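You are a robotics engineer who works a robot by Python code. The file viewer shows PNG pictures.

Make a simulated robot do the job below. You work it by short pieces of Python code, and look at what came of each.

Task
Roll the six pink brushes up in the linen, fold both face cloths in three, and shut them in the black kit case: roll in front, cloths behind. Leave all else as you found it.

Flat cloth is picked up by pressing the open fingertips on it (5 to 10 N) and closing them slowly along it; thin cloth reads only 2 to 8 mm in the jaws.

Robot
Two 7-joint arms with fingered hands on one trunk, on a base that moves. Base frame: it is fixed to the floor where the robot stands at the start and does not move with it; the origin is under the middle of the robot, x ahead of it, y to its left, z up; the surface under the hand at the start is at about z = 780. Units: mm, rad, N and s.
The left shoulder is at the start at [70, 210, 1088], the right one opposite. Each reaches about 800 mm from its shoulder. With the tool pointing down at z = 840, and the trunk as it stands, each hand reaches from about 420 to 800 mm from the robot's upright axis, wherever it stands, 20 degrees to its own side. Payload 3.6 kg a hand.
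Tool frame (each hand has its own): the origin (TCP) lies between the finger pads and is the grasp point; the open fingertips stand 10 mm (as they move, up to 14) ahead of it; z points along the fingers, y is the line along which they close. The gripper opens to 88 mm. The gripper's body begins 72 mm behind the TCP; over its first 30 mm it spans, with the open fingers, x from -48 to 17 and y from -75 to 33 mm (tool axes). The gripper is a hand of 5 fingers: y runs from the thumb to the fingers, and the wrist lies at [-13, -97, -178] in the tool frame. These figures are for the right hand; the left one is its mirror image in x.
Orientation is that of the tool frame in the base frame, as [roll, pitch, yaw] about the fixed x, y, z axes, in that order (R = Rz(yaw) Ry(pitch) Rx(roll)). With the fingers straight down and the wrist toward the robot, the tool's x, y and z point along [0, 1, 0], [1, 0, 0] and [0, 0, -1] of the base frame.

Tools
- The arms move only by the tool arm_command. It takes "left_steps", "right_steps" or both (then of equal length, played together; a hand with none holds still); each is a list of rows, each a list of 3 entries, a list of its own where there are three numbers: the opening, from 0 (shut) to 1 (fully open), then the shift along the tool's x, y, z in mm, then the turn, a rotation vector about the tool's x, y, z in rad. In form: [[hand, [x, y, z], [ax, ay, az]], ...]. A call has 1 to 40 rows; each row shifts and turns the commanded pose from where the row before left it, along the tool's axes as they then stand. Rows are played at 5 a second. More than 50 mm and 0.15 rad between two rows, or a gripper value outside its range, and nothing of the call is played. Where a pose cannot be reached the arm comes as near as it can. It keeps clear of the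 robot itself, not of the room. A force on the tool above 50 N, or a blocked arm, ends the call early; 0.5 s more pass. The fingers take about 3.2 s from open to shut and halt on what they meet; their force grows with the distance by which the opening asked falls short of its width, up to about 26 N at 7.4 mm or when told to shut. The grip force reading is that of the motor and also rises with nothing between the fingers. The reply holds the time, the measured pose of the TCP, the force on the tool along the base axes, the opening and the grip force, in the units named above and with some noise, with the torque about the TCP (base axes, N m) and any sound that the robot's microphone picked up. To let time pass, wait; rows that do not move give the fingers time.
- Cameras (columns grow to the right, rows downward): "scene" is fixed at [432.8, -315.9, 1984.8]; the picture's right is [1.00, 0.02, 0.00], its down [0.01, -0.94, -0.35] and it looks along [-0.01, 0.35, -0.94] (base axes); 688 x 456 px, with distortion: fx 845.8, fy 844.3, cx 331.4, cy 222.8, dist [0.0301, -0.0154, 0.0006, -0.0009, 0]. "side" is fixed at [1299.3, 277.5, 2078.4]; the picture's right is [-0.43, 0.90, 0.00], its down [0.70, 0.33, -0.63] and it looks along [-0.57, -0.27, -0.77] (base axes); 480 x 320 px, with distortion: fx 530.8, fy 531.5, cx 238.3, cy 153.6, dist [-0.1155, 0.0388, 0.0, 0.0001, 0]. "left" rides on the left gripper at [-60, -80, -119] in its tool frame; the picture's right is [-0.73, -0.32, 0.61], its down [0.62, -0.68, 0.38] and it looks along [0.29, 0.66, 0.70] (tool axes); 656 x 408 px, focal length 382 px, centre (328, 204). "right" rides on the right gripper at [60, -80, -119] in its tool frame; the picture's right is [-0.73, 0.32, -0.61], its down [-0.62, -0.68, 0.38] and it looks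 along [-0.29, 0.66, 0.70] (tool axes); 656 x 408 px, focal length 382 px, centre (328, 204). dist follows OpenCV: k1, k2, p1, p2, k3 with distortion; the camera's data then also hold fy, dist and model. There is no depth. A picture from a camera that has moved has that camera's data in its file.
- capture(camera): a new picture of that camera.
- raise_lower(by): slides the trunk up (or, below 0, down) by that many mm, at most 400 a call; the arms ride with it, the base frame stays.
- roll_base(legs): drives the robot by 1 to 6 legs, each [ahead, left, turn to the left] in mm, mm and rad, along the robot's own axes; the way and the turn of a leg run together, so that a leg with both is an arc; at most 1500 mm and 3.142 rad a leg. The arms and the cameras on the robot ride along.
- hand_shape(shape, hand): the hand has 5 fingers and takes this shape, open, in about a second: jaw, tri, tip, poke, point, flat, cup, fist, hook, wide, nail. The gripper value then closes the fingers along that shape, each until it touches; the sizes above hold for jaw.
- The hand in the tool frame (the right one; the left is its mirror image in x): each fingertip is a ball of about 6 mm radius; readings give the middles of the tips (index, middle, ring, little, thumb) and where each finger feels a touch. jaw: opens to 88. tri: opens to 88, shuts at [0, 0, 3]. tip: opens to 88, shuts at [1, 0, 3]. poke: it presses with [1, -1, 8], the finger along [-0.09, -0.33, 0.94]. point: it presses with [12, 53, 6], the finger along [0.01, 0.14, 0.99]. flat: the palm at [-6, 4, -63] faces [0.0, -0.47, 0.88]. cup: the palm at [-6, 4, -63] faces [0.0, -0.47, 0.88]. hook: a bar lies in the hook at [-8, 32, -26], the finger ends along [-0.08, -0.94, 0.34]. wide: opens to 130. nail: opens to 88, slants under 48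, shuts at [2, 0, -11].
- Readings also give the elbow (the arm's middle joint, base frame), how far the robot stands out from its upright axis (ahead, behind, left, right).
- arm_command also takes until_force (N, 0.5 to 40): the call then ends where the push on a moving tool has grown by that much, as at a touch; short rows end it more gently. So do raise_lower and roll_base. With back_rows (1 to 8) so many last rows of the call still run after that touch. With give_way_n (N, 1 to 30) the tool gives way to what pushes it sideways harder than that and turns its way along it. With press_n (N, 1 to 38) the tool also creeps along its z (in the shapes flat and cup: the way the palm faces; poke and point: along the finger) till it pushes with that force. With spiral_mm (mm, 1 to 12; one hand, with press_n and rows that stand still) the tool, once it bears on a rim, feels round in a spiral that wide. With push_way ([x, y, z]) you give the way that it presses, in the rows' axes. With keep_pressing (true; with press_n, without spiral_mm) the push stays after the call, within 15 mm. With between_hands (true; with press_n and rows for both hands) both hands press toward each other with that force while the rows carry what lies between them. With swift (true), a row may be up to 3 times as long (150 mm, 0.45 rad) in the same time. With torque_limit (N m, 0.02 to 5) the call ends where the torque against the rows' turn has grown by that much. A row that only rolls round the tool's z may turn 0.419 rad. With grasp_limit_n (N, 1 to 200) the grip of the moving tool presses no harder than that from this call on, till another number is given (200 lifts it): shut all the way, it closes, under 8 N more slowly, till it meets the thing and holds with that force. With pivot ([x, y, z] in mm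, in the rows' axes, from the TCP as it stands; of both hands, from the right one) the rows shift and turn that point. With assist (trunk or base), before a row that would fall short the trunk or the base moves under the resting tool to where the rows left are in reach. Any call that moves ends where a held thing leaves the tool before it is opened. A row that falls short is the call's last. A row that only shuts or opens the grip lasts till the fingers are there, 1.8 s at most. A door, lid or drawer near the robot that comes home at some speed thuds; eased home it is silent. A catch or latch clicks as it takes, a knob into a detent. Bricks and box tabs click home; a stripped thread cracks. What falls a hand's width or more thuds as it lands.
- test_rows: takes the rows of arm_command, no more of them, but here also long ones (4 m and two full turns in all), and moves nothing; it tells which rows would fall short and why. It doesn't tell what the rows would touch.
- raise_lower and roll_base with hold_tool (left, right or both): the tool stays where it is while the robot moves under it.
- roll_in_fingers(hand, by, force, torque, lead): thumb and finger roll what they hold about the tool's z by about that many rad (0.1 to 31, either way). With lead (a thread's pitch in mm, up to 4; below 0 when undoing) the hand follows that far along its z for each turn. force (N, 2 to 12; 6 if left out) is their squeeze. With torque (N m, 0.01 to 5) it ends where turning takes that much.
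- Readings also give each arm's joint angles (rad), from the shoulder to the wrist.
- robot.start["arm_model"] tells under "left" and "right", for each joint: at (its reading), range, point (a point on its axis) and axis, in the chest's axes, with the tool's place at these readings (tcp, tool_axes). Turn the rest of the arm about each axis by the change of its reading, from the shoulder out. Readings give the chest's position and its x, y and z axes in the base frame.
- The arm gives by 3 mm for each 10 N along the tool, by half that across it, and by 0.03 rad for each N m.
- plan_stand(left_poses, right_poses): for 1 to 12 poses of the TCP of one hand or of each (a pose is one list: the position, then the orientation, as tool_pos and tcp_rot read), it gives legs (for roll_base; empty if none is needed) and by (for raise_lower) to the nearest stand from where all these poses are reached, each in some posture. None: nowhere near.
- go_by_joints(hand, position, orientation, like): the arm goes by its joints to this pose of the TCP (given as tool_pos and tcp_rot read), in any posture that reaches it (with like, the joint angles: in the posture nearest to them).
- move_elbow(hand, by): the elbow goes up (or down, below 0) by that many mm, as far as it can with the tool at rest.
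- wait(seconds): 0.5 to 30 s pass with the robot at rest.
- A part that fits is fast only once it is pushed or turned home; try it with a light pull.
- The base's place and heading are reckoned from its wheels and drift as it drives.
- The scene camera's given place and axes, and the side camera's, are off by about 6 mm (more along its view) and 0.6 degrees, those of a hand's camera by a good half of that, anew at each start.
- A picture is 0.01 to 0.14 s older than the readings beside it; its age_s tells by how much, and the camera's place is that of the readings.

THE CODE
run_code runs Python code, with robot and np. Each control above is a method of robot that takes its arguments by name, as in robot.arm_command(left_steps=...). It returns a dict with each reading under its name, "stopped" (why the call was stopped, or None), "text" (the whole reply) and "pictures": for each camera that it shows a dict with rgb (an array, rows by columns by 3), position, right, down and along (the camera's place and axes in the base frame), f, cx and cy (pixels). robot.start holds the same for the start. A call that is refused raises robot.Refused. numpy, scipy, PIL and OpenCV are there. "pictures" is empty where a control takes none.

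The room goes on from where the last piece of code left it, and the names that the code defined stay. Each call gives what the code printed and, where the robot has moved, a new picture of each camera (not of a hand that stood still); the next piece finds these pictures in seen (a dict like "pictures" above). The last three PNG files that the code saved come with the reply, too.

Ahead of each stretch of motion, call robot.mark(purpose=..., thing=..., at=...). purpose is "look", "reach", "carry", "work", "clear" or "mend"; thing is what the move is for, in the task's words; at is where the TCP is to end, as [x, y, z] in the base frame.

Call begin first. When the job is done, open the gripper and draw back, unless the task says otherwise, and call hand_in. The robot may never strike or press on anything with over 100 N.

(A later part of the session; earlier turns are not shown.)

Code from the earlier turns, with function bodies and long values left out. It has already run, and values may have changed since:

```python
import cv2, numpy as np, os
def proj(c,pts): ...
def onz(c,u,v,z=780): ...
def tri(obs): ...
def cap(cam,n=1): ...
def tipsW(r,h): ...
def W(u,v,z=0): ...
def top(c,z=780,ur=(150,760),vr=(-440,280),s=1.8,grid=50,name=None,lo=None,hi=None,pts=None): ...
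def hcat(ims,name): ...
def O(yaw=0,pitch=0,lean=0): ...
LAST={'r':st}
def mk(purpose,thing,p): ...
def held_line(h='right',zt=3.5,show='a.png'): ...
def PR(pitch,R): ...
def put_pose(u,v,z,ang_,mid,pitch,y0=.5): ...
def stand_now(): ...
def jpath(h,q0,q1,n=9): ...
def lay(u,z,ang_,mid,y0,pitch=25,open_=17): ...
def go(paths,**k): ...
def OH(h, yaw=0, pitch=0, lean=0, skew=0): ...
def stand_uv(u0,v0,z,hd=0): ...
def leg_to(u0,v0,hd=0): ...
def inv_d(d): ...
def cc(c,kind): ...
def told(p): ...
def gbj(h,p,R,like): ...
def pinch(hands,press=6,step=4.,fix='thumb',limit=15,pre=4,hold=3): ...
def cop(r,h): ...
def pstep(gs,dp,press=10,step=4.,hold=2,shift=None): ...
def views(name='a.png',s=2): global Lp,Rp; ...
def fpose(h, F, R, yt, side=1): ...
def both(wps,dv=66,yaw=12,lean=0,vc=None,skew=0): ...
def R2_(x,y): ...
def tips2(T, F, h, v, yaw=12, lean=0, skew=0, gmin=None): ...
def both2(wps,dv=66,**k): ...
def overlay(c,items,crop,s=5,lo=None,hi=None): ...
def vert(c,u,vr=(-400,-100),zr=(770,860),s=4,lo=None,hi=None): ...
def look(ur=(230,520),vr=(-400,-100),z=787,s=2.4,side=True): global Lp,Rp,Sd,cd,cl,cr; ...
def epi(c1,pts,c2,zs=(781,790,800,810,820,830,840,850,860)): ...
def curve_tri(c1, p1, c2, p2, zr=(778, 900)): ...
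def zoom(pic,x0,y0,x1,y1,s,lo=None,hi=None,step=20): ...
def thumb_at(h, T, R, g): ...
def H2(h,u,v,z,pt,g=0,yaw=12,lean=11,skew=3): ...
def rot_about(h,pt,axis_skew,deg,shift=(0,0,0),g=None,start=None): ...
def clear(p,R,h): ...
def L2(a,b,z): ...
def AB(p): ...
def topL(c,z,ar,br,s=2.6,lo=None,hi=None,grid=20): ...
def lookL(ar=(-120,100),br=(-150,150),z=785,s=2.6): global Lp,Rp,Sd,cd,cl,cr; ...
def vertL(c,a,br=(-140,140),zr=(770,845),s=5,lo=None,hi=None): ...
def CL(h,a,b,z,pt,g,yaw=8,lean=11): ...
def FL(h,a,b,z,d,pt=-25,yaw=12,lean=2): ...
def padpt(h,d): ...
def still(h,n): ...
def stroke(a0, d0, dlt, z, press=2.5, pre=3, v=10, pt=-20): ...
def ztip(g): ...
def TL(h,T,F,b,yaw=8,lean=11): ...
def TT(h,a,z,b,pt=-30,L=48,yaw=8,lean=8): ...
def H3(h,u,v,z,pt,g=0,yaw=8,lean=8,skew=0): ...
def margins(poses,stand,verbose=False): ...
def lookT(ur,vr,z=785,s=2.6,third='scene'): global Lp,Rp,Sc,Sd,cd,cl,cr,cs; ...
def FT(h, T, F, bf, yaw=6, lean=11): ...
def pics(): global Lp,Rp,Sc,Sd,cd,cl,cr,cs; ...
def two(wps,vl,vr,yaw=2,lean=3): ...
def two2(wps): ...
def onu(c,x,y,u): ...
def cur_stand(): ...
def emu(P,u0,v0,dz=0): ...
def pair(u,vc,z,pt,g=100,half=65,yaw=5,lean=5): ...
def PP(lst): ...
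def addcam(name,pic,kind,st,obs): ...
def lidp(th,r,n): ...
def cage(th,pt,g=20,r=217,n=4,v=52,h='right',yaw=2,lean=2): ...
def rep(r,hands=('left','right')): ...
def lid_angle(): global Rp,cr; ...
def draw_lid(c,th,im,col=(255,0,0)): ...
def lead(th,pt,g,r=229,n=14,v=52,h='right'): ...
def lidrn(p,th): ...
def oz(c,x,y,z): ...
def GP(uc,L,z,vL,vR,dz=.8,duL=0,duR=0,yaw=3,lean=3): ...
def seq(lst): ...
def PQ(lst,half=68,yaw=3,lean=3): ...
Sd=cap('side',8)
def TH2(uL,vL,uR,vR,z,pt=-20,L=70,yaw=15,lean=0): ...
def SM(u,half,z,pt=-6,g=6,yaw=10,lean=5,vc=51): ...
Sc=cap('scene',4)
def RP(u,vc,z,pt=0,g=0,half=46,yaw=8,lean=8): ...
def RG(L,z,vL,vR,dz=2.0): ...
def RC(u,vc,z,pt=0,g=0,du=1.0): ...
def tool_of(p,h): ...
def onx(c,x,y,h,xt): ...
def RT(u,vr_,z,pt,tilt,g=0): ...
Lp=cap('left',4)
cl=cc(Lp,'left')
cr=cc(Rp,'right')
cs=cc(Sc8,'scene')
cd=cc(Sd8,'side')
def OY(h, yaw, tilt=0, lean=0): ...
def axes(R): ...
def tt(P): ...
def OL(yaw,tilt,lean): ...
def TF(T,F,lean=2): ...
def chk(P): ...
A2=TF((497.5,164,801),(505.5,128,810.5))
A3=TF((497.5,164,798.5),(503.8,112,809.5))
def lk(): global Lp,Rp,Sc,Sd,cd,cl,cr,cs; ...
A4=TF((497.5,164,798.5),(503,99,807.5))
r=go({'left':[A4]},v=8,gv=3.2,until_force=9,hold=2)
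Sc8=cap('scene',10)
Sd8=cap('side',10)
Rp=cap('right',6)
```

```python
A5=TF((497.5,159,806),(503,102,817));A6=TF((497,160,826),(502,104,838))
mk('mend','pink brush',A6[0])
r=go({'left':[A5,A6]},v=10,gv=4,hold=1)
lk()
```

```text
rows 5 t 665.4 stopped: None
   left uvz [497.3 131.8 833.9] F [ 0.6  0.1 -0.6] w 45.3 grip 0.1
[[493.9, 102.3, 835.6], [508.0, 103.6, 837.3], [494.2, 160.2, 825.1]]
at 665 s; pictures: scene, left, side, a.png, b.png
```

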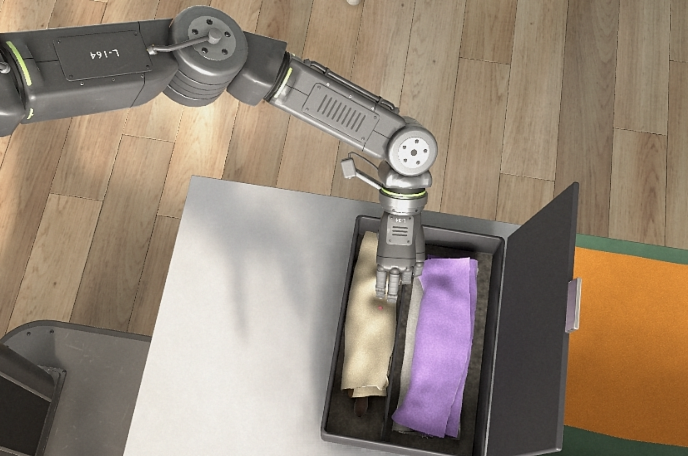

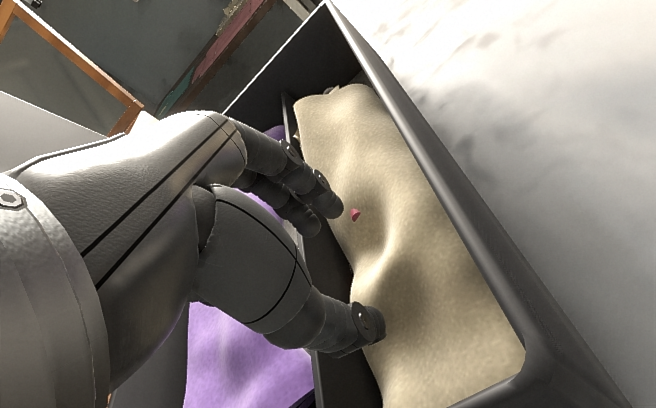

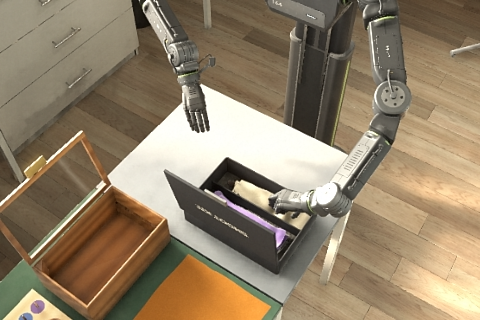

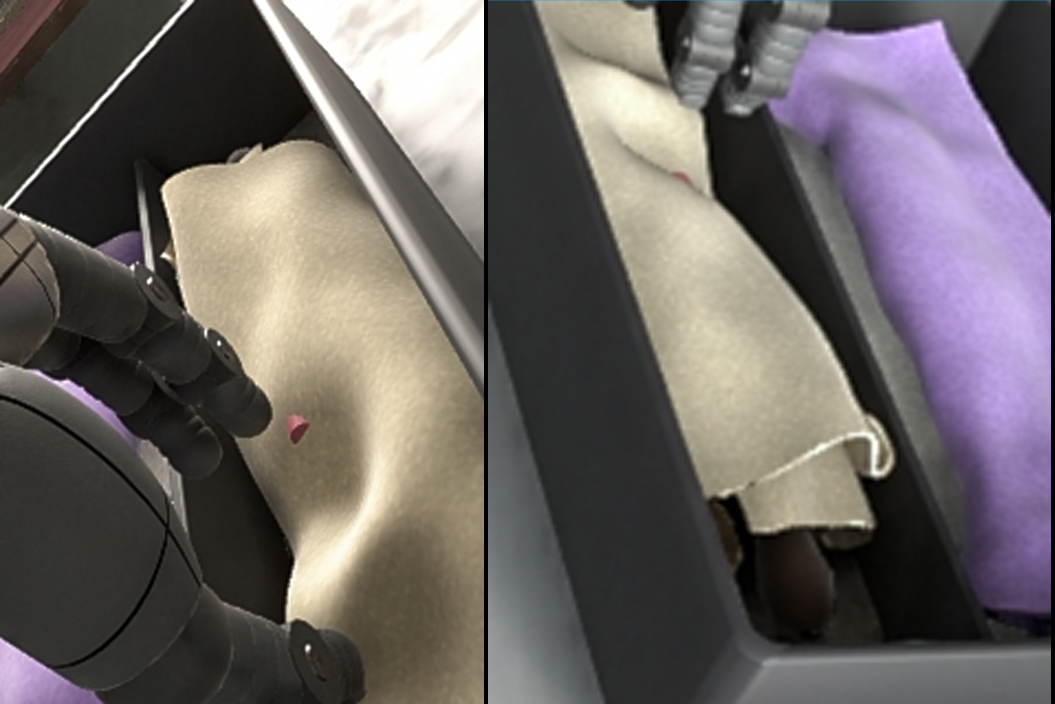

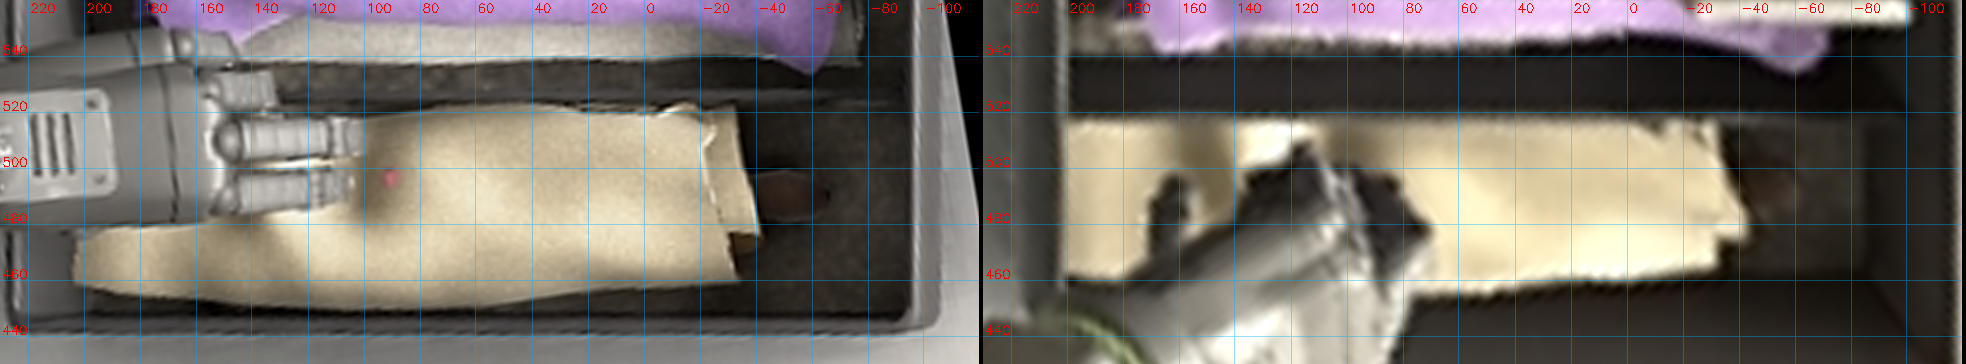

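```python
Lp=cap('left',5);Sc8=cap('scene',10);Rp=cap('right',6)
hcat([zoom(Lp,325,185,395,255,9,step=10),zoom(Sc8,365,290,400,325,18,step=5),zoom(Rp,195,25,245,75,12.6,step=10)],'a.png')
hcat([zoom(Sc8,335,370,400,430,11,lo=10,hi=150,step=10),zoom(Rp,205,110,290,195,7.76,lo=5,hi=130,step=10)],'b.png')
```

```text
at 665 s; pictures: a.png, b.png
```

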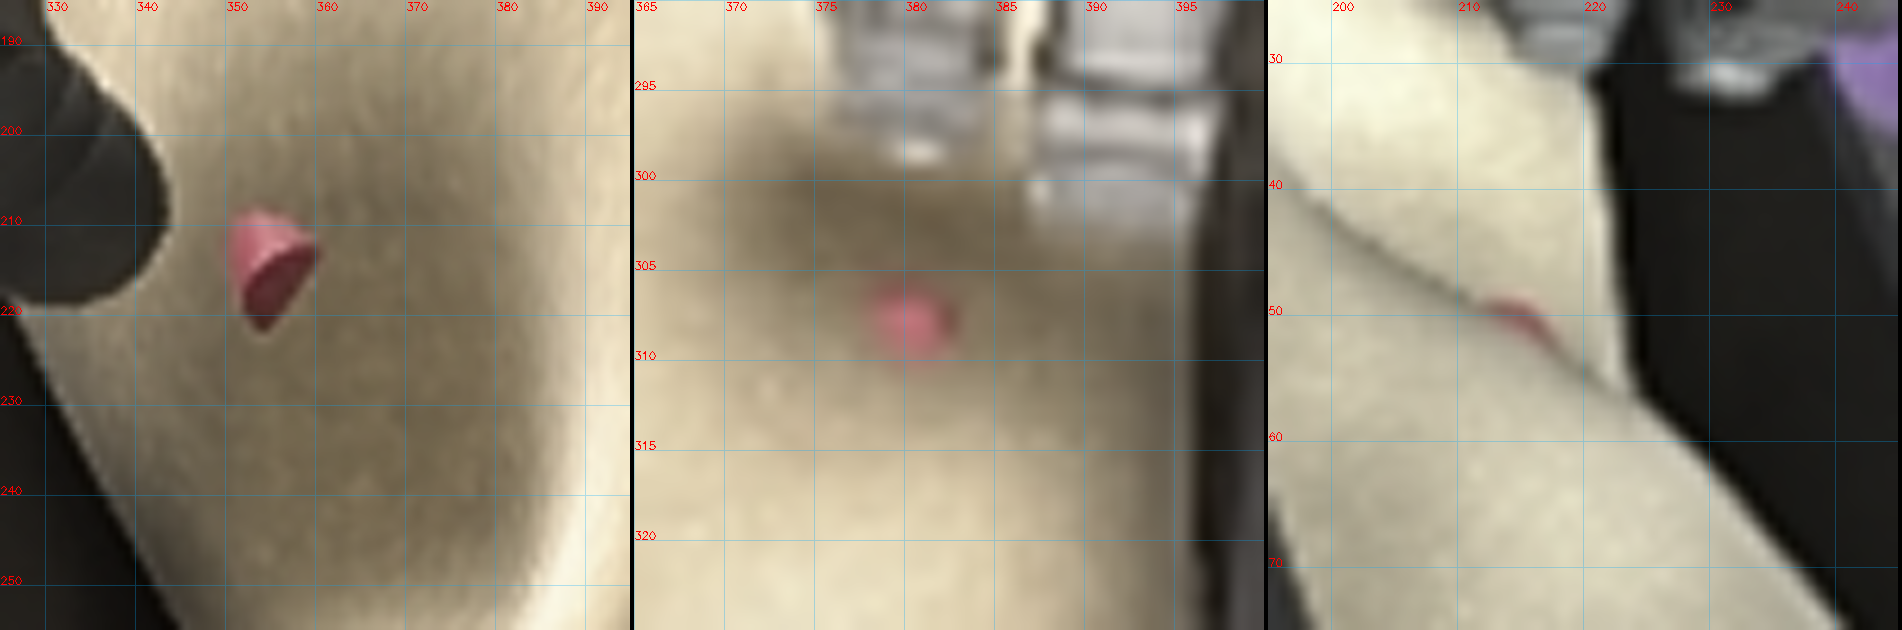

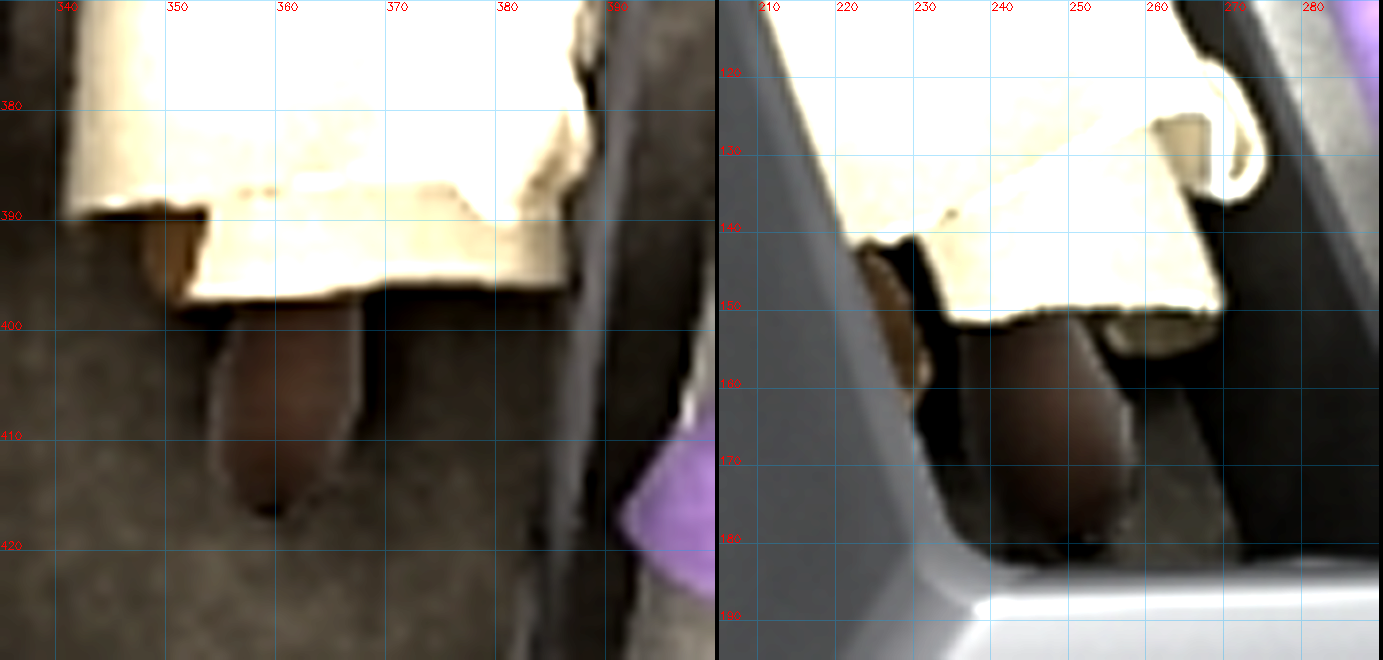

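```python
for nm,o in(('tip top edge',[(cl,354,213.5),(cs,380.3,306.5),(cr,214.5,49)]),('head end',[(cs,359.5,416.5),(cr,250,180.5)]),('head mid',[(cs,360.7,406),(cr,247.5,165)]),('flap corner',[(cs,351.5,397.5),(cr,234.5,151.5)]),('flap corner2',[(cs,385.5,395.5),(cr,269.5,149.5)]),('brown head',[(cs,351,398),(cr,228.5,162)]),('outer',[(cs,353.5,388.5),(cr,230,140.5)])):
    p,res=tri(o);print(nm,AB(p),np.round(res,1))
```

```text
tip top edge [494.7  90.5 812.8] [1.5 2.2 2. ]
head end [490.4 -63.8 797.7] [0.1 0.1]
head mid [490.  -50.3 802.8] [0.3 0.3]
flap corner [475.8 -42.6 811.9] [0.5 0.5]
flap corner2 [521.6 -29.7 800.4] [0.1 0.1]
brown head [475.8 -41.3 795.9] [1.4 1.4]
outer [476.4 -29.4 810.2] [0.2 0.2]
at 665 s; pictures: none, as the robot has not moved
```

```python
B1=TF((494.5,153,804),(497.5,104,809))
mk('mend','linen',B1[0])
r=go({'left':[TF((495,156,816),(498.5,104,823)),B1]},v=10,until_force=4)
print([list(AB(x)) for x in tipsW(r,'left')[[0,1,4]]])
if not r['stopped']:
    B2=TF((495,135,806.5),(497.5,104.5,809));p,R,g=TF((496,118,809),(497.2,105,810));B3=(p,R,0)
    r=go({'left':[B2,B3]},v=8,gv=4,hold=3,grasp_limit_n=5)
    print([l for l in r['text'].split('\n') if 'touch' in l or 'left_mean' in l])
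lk()
```

```text
rows 3 t 667.1 stopped: None
   left uvz [494.  127.8 809.5] F [ 1.1 -0.1  2.3] w 36.8 grip 0.0
[[488.5, 103.3, 808.9], [503.5, 103.6, 808.7], [492.7, 152.5, 803.9]]
rows 13 t 669.8 stopped: None
   left uvz [494.6 110.6 811.2] F [-0.1  1.1  0. ] w 10.3 grip 5.2
['left_mean force: [0.23, 1.1, 0.0]']
[[488.6, 100.8, 809.9], [503.2, 101.4, 808.7], [493.1, 116.0, 810.4]]
at 670 s; pictures: scene, left, side, a.png, b.png
```

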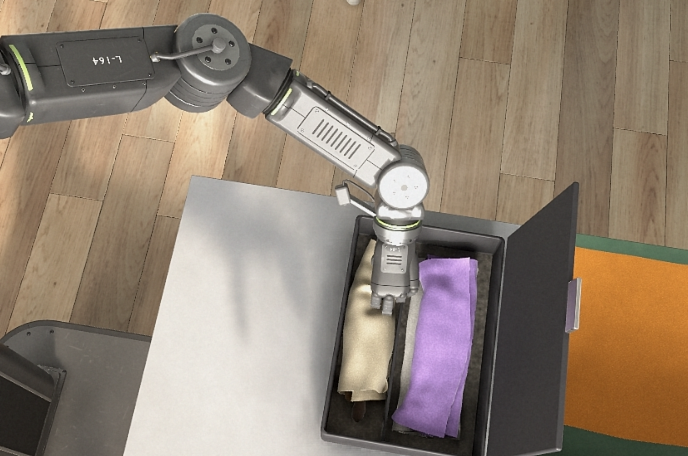

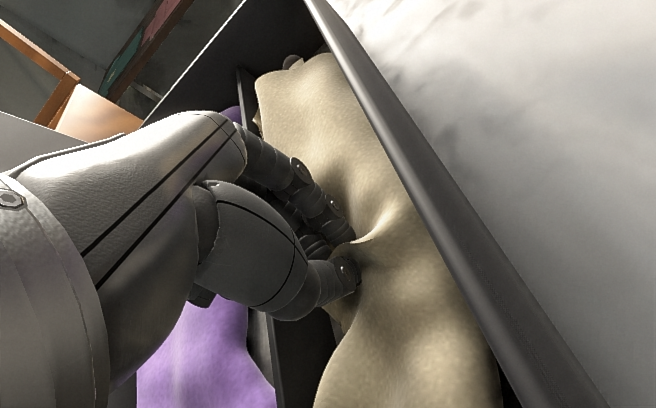

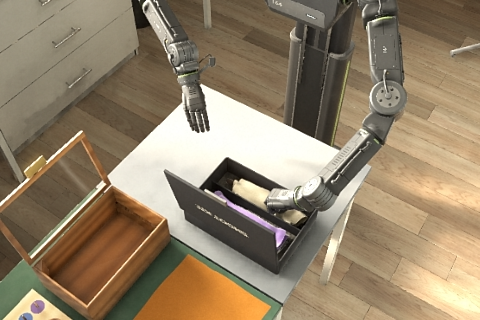

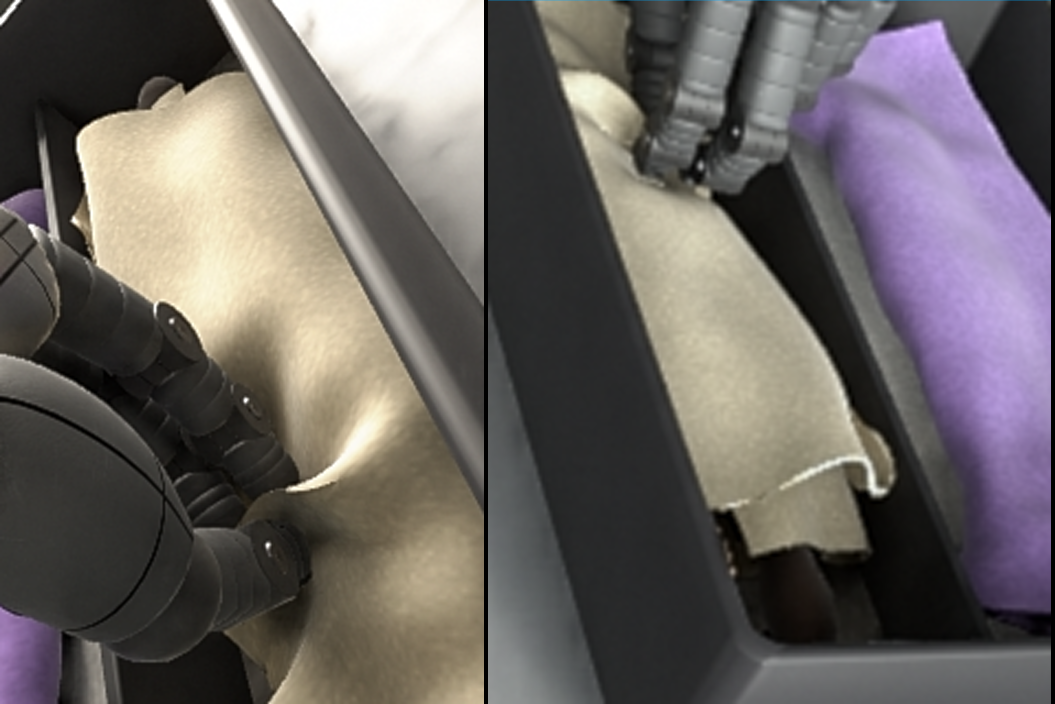

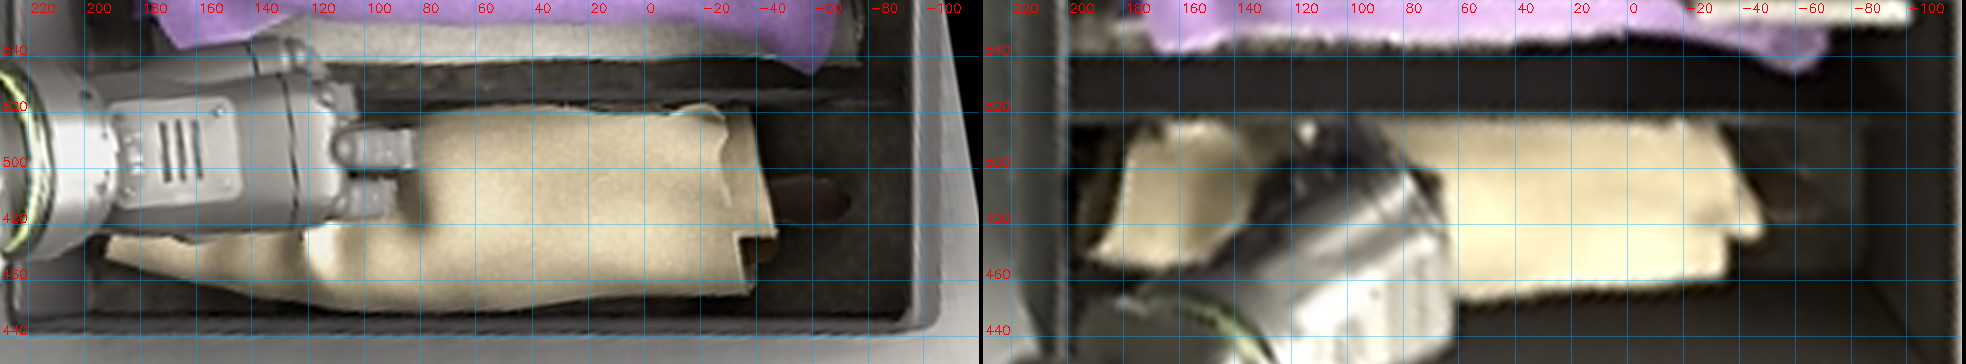

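```python
p,R,g=B3
B4=(W(495,116,832),R,0)
mk('mend','linen',B4[0])
r=go({'left':[B4]},v=7,hold=2)
print([l for l in r['text'].split('\n') if 'touch' in l or 'left_mean' in l])
lk()
```

```text
rows 5 t 670.9 stopped: None
   left uvz [493.5 115.5 831.1] F [-0.3  0.2 -0.9] w 8.7 grip 4.7
['left_mean force: [-0.16, -0.03, -0.54]']
[[487.3, 106.4, 828.5], [501.7, 109.2, 829.5], [492.0, 120.8, 829.3]]
at 671 s; pictures: scene, left, side, a.png, b.png
```

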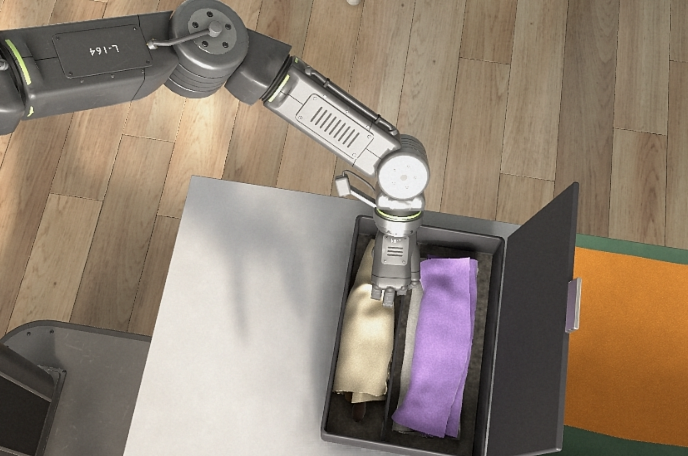

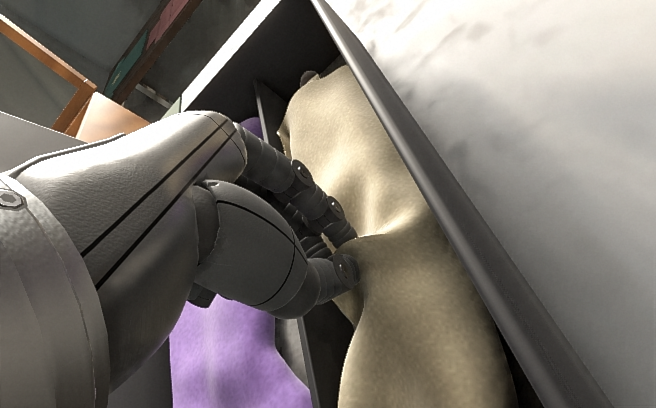

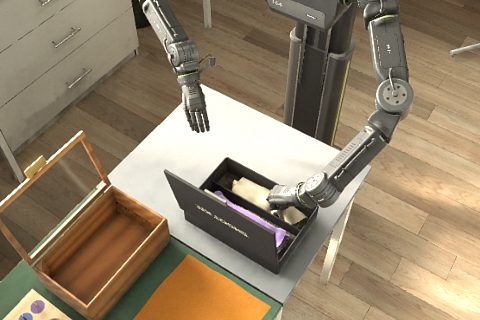

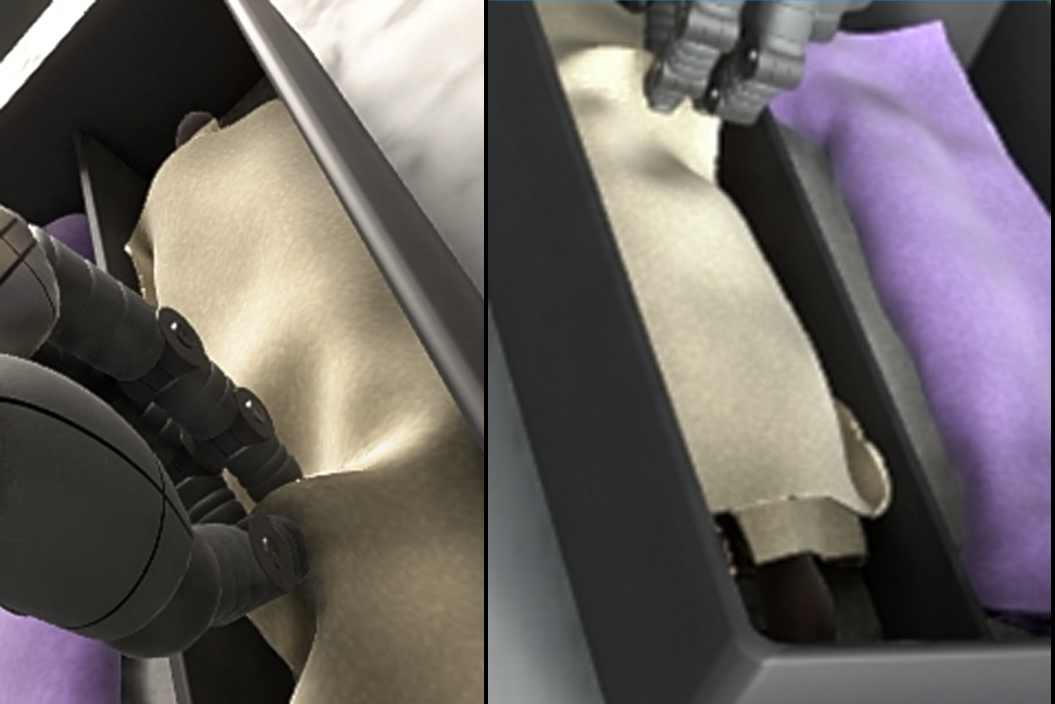

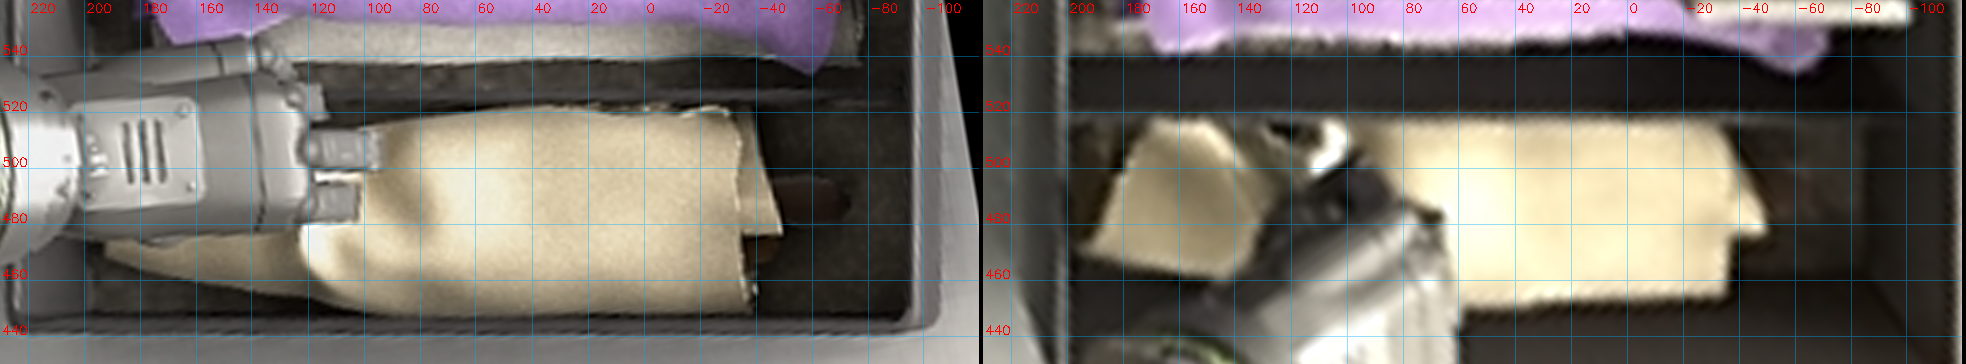

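```python
Sc8=cap('scene',10);Rp=cap('right',6);Lp=cap('left',5);Sd8=cap('side',8)
hcat([zoom(Sc8,330,375,400,440,10,lo=10,hi=150,step=10),zoom(Lp,285,55,345,115,10.83,lo=5,hi=150,step=10),zoom(Sd8,212,165,252,205,16.25,lo=5,hi=150,step=5)],'b.png')
print([(g,round(ztip(g),1)) for g in(60,88,100,115,130)])
def ORt(yaw,tilt,lean): return O(yaw,tilt,-lean)   # right hand; lean>0: outer side up
def RTh(T,g,yaw=88,tilt=-17,lean=4):
    R=ORt(yaw,tilt,lean);return W(*T)-R@np.array([0,-(g/2+6),ztip(g)]),R,g
def chkR(P):
    p,R,g=P;return [list(AB(p+R@np.array(x))) for x in((5,g/2+6,ztip(g)),(-9,g/2+6,ztip(g)),(-23,g/2+6,ztip(g)-3),(0,-g/2-6,ztip(g)),(60,-80,-119),(0,-75,-102))]
print(axes(ORt(88,-17,4)))
C0=RTh((489,-86,885),122);C1=RTh((489,-85,798),122);C2=RTh((490,-52,800),92,tilt=-21)
for c in(C0,C1,C2):print(chkR(c))
print(tt({'right':[C0,C1,C2]}))
```

```text
[(60, 3.0), (88, 1.7), (100, -1.3), (115, -5.9), (130, -11.0)]
[array([-1.  ,  0.06, -0.07]), array([0.03, 0.96, 0.29]), array([ 0.08,  0.29, -0.95])]
[[488.5, 42.3, 923.8], [502.4, 41.6, 924.8], [516.1, 39.9, 928.6], [489.0, -86.0, 885.0], [419.9, -127.1, 982.8], [481.2, -120.7, 972.1]]
[[488.5, 43.3, 836.8], [502.4, 42.6, 837.8], [516.1, 40.9, 841.6], [489.0, -85.0, 798.0], [419.9, -126.1, 895.8], [481.2, -119.7, 885.1]]
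[[488.4, 45.3, 836.9], [502.4, 44.5, 837.9], [516.1, 42.6, 841.6], [490.0, -52.0, 800.0], [419.5, -117.0, 897.5], [480.8, -109.9, 887.4]]
every row is in reach
at 671 s; pictures: scene, side
```

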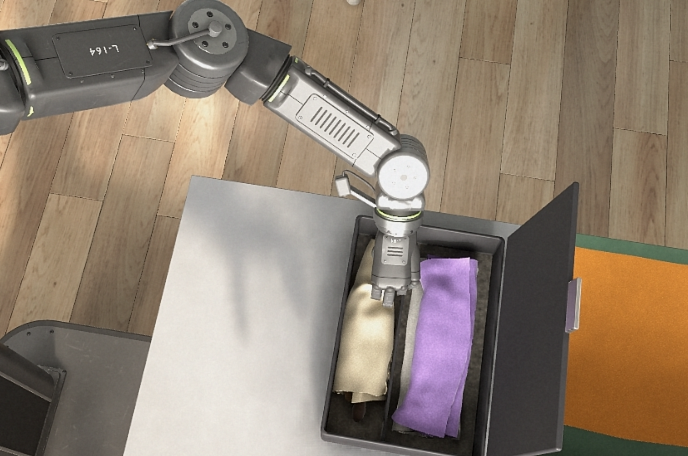

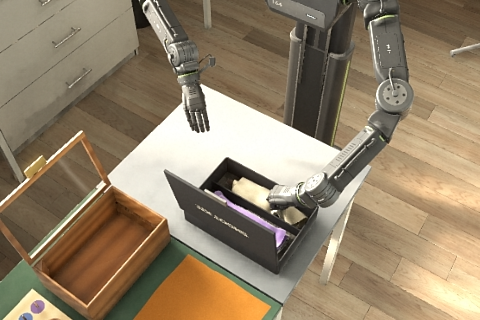

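View /workspace/b.png

```text
The path /workspace/b.png does not exist. Please provide a valid path.
```

```python
hcat([zoom(Sc8,330,375,400,440,10,lo=10,hi=150,step=10),zoom(Lp,285,55,345,115,10.83,lo=5,hi=150,step=10),zoom(Sd8,212,165,252,205,16.25,lo=5,hi=150,step=5)],'b2.png')
```

```text
at 671 s; pictures: none, as the robot has not moved
```

```python
import os
print(os.getcwd(),[ (f,os.path.getsize(f)) for f in os.listdir('.') if f.endswith('.png')][:20])
hcat([zoom(Sc8,330,375,400,440,9,lo=10,hi=150,step=10),zoom(Lp,285,55,345,115,9,lo=5,hi=150,step=10),zoom(Sd8,212,165,252,205,14,lo=5,hi=150,step=5)],'c.png')
```

```text
/workdir/runs/start0 [('o_scene.png', 697250), ('a.png', 633318), ('c.png', 583089), ('scene.png', 1290316), ('b2.png', 586290), ('o_side.png', 958981), ('o_right.png', 473606), ('side.png', 1337338), ('b.png', 586290)]
at 671 s; pictures: c.png
```

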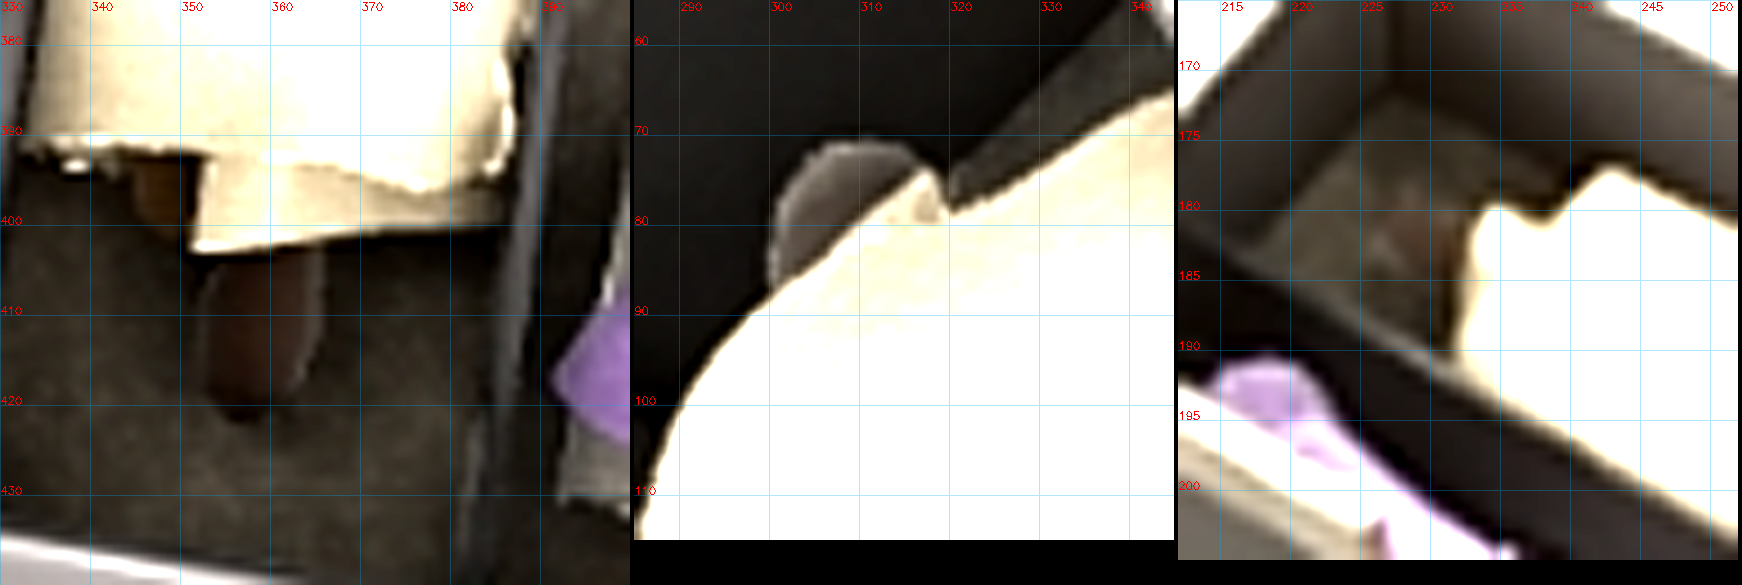

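```python
print(AB(onz(cs,356.7,421.5,799)) if np.ndim(onz(cs,356.7,421.5,799))==1 else onz(cs,356.7,421.5,799))
C0=RTh((486,-88,890),118,yaw=84,tilt=-15);C05=RTh((488.5,-83,835),122)
mk('mend','pink brush',C05[0])
r=go({'right':[C0,C05]},v=[36,20],w=.14,gv=5.5,hold=1)
def lk2():
    global Lp,Rp,Sd,Sc,cl,cr,cd,cs
    Lp=cap('left',2);Rp=cap('right',2);cl=cc(Lp,'left');cr=cc(Rp,'right');Sd=cap('side',5);cd=cc(Sd,'side');Sc=cap('scene',4);cs=cc(Sc,'scene')
    hcat([zoom(Lp,220,0,440,320,2.2,step=1000),zoom(Rp,200,60,460,408,2.02,lo=0,hi=200,step=1000)],'a.png')
    hcat([top(cs,812,(430,560),(-120,230),2.8,20),top(cd,812,(430,560),(-120,230),2.8,20)],'b.png')
    r=LAST['r']
    for h in('left','right'):print(h,[list(AB(x)) for x in tipsW(r,h)[[0,1,4]]])
lk2()
```

```text
[487.6 -71.2 799. ]
rows 14 t 674.3 stopped: None
   right uvz [490.9 -14.9 845.9] F [-1.  -1.6 -0.6] w 122.4 grip 0.1
left [[487.4, 106.9, 828.1], [501.7, 109.7, 829.1], [492.0, 121.3, 828.9]]
right [[488.1, 45.3, 873.2], [501.3, 46.1, 872.9], [487.5, -81.4, 835.3]]
at 674 s; pictures: scene, right, side, a.png, b.png
```

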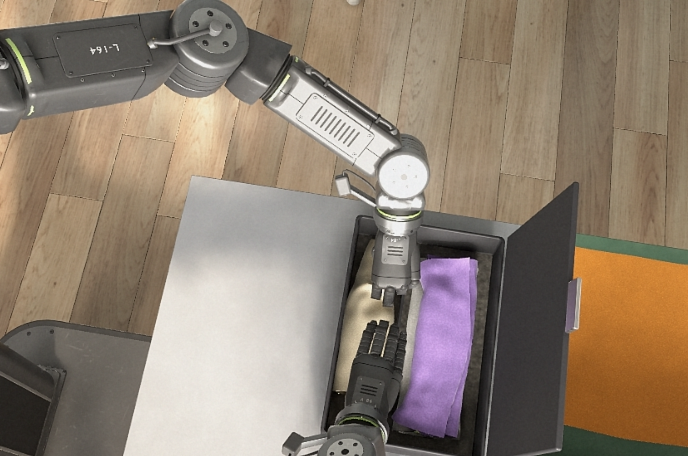

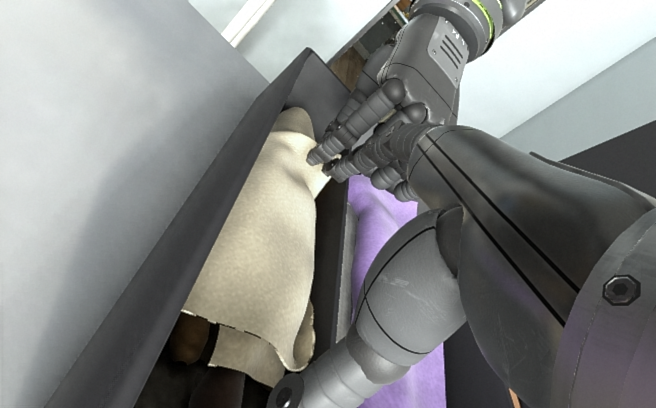

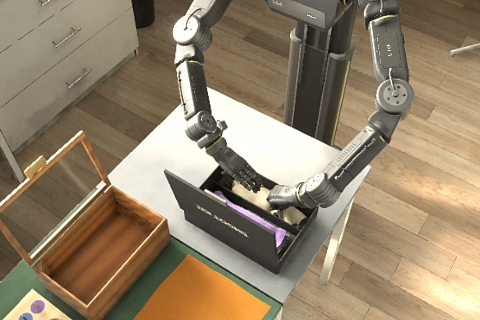

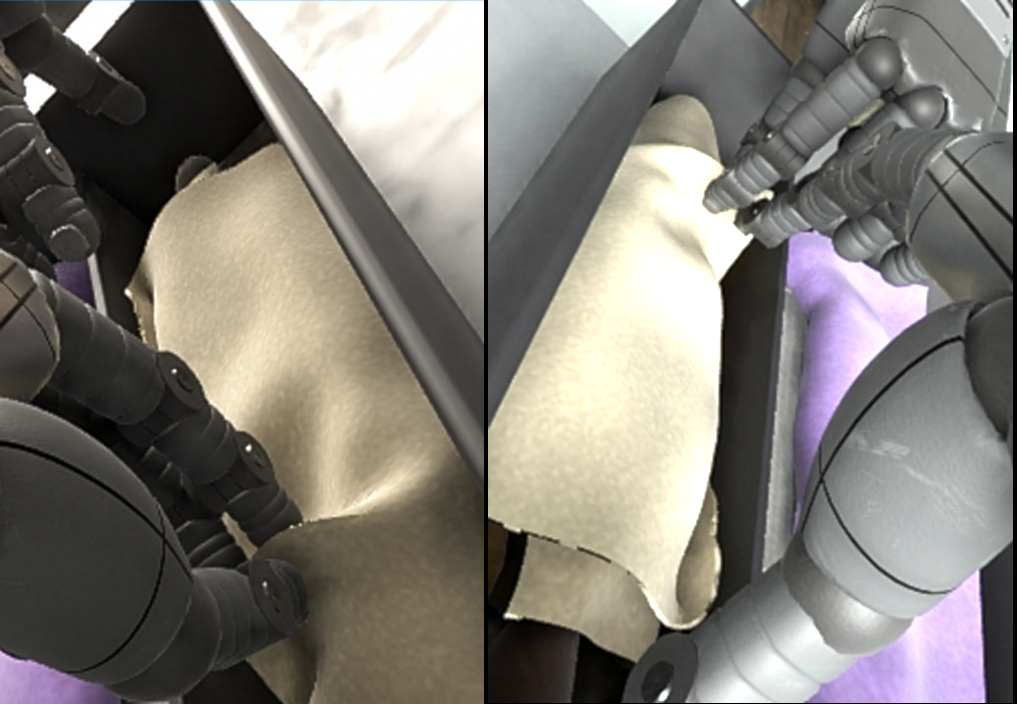

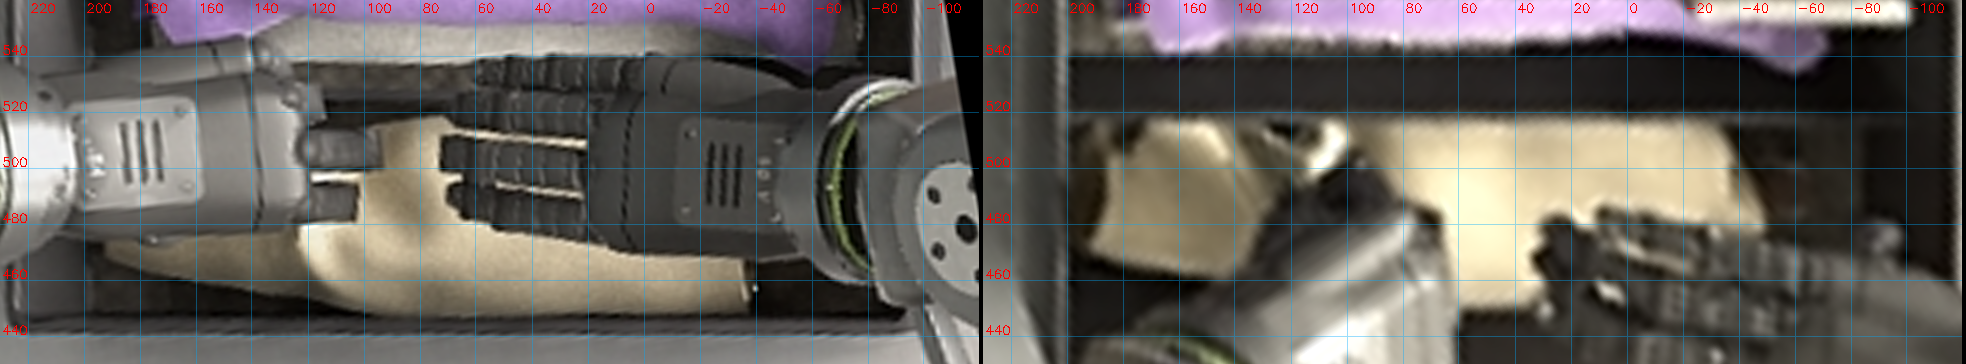

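```python
C1=RTh((488.7,-82.5,798),122)
mk('mend','pink brush',C1[0])
r=go({'right':[C1]},v=12,until_force=5)
print([list(AB(x)) for x in tipsW(r,'right')[[0,1,4]]])
if not r['stopped']:
    C2=RTh((489.2,-66.5,798.5),114,tilt=-17.5)
    mk('mend','pink brush',C2[0])
    r=go({'right':[C2]},v=5,gv=3,until_force=5,hold=1)
lk2()
```

```text
rows 4 t 676.7 stopped: None
   right uvz [491.6 -14.3 808.8] F [-1.  -2.3 -0.3] w 122.4 grip 0.0
[[488.7, 45.9, 836.1], [502.0, 46.7, 835.8], [489.1, -82.2, 798.2]]
rows 4 t 678.7 stopped: None
   right uvz [491.8  -4.5 811.4] F [-1.2 -1.6 -1.4] w 114.1 grip 0.0
left [[487.4, 107.0, 828.1], [501.7, 109.8, 829.1], [492.0, 121.4, 828.9]]
right [[488.8, 53.2, 835.2], [502.6, 54.0, 835.6], [488.3, -66.3, 798.4]]
at 679 s; pictures: scene, right, side, a.png, b.png
```

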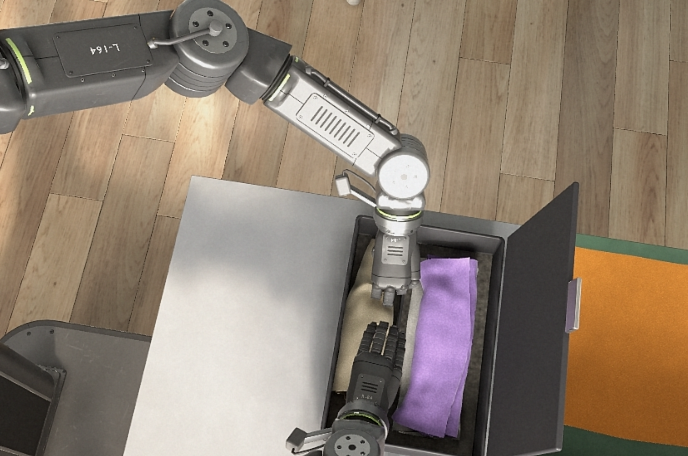

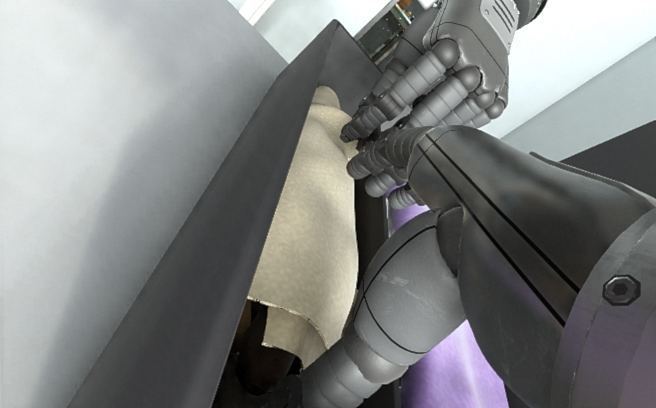

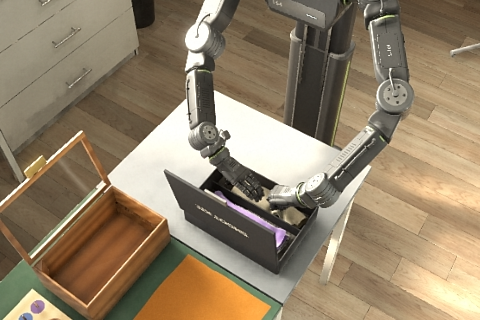

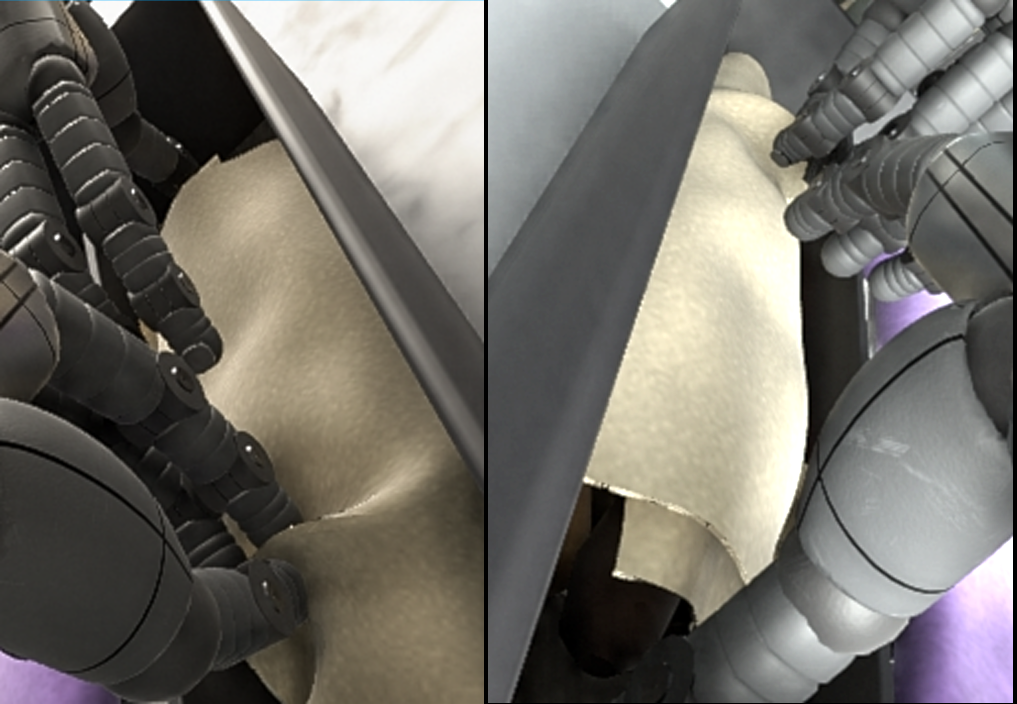

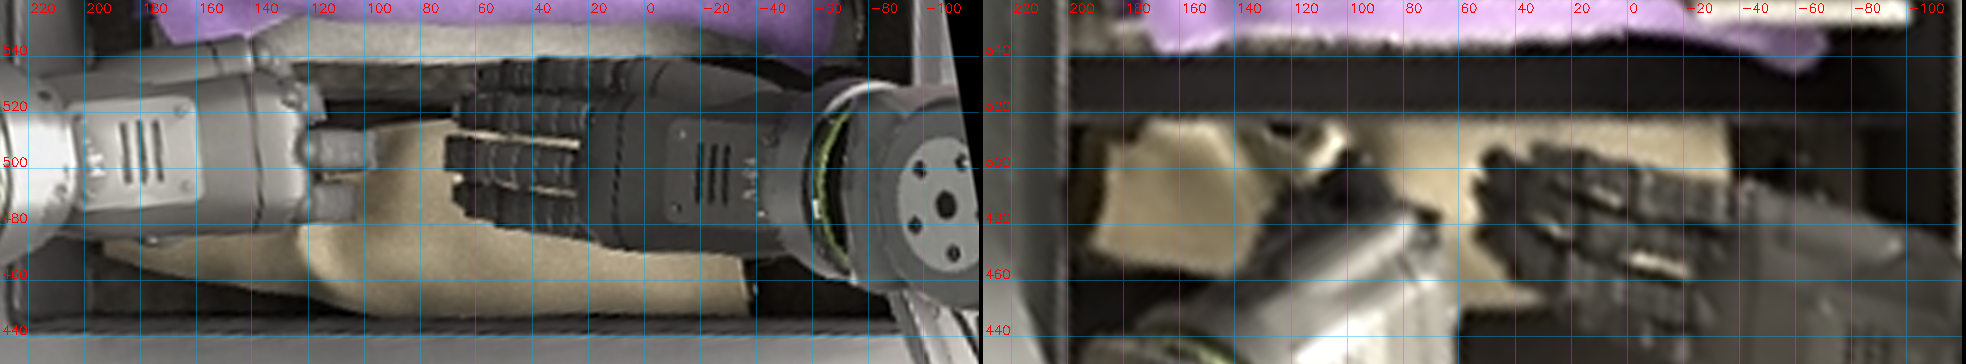

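```python
C3=RTh((489.5,-51,799),100,tilt=-20.5)
print(chkR(C3))
mk('mend','pink brush',C3[0])
r=go({'right':[C3]},v=5,gv=3,until_force=5,hold=1)
lk2()
hcat([zoom(Rp,210,260,350,408,5,lo=0,hi=110,step=1000)],'c.png')
```

```text
[[488.2, 54.1, 837.9], [502.1, 53.3, 838.8], [515.8, 51.4, 842.5], [489.5, -51.0, 799.0], [419.3, -110.7, 896.7], [480.6, -103.7, 886.5]]
rows 6 t 680.5 stopped: None
   right uvz [491.6   2.  817.2] F [-0.5 -1.6 -1.2] w 99.4 grip 0.1
left [[487.4, 107.0, 828.1], [501.7, 109.8, 829.1], [492.0, 121.4, 828.9]]
right [[487.4, 53.3, 837.0], [502.8, 52.8, 836.7], [489.3, -50.4, 799.9]]
at 681 s; pictures: scene, right, side, a.png, b.png, c.png
```

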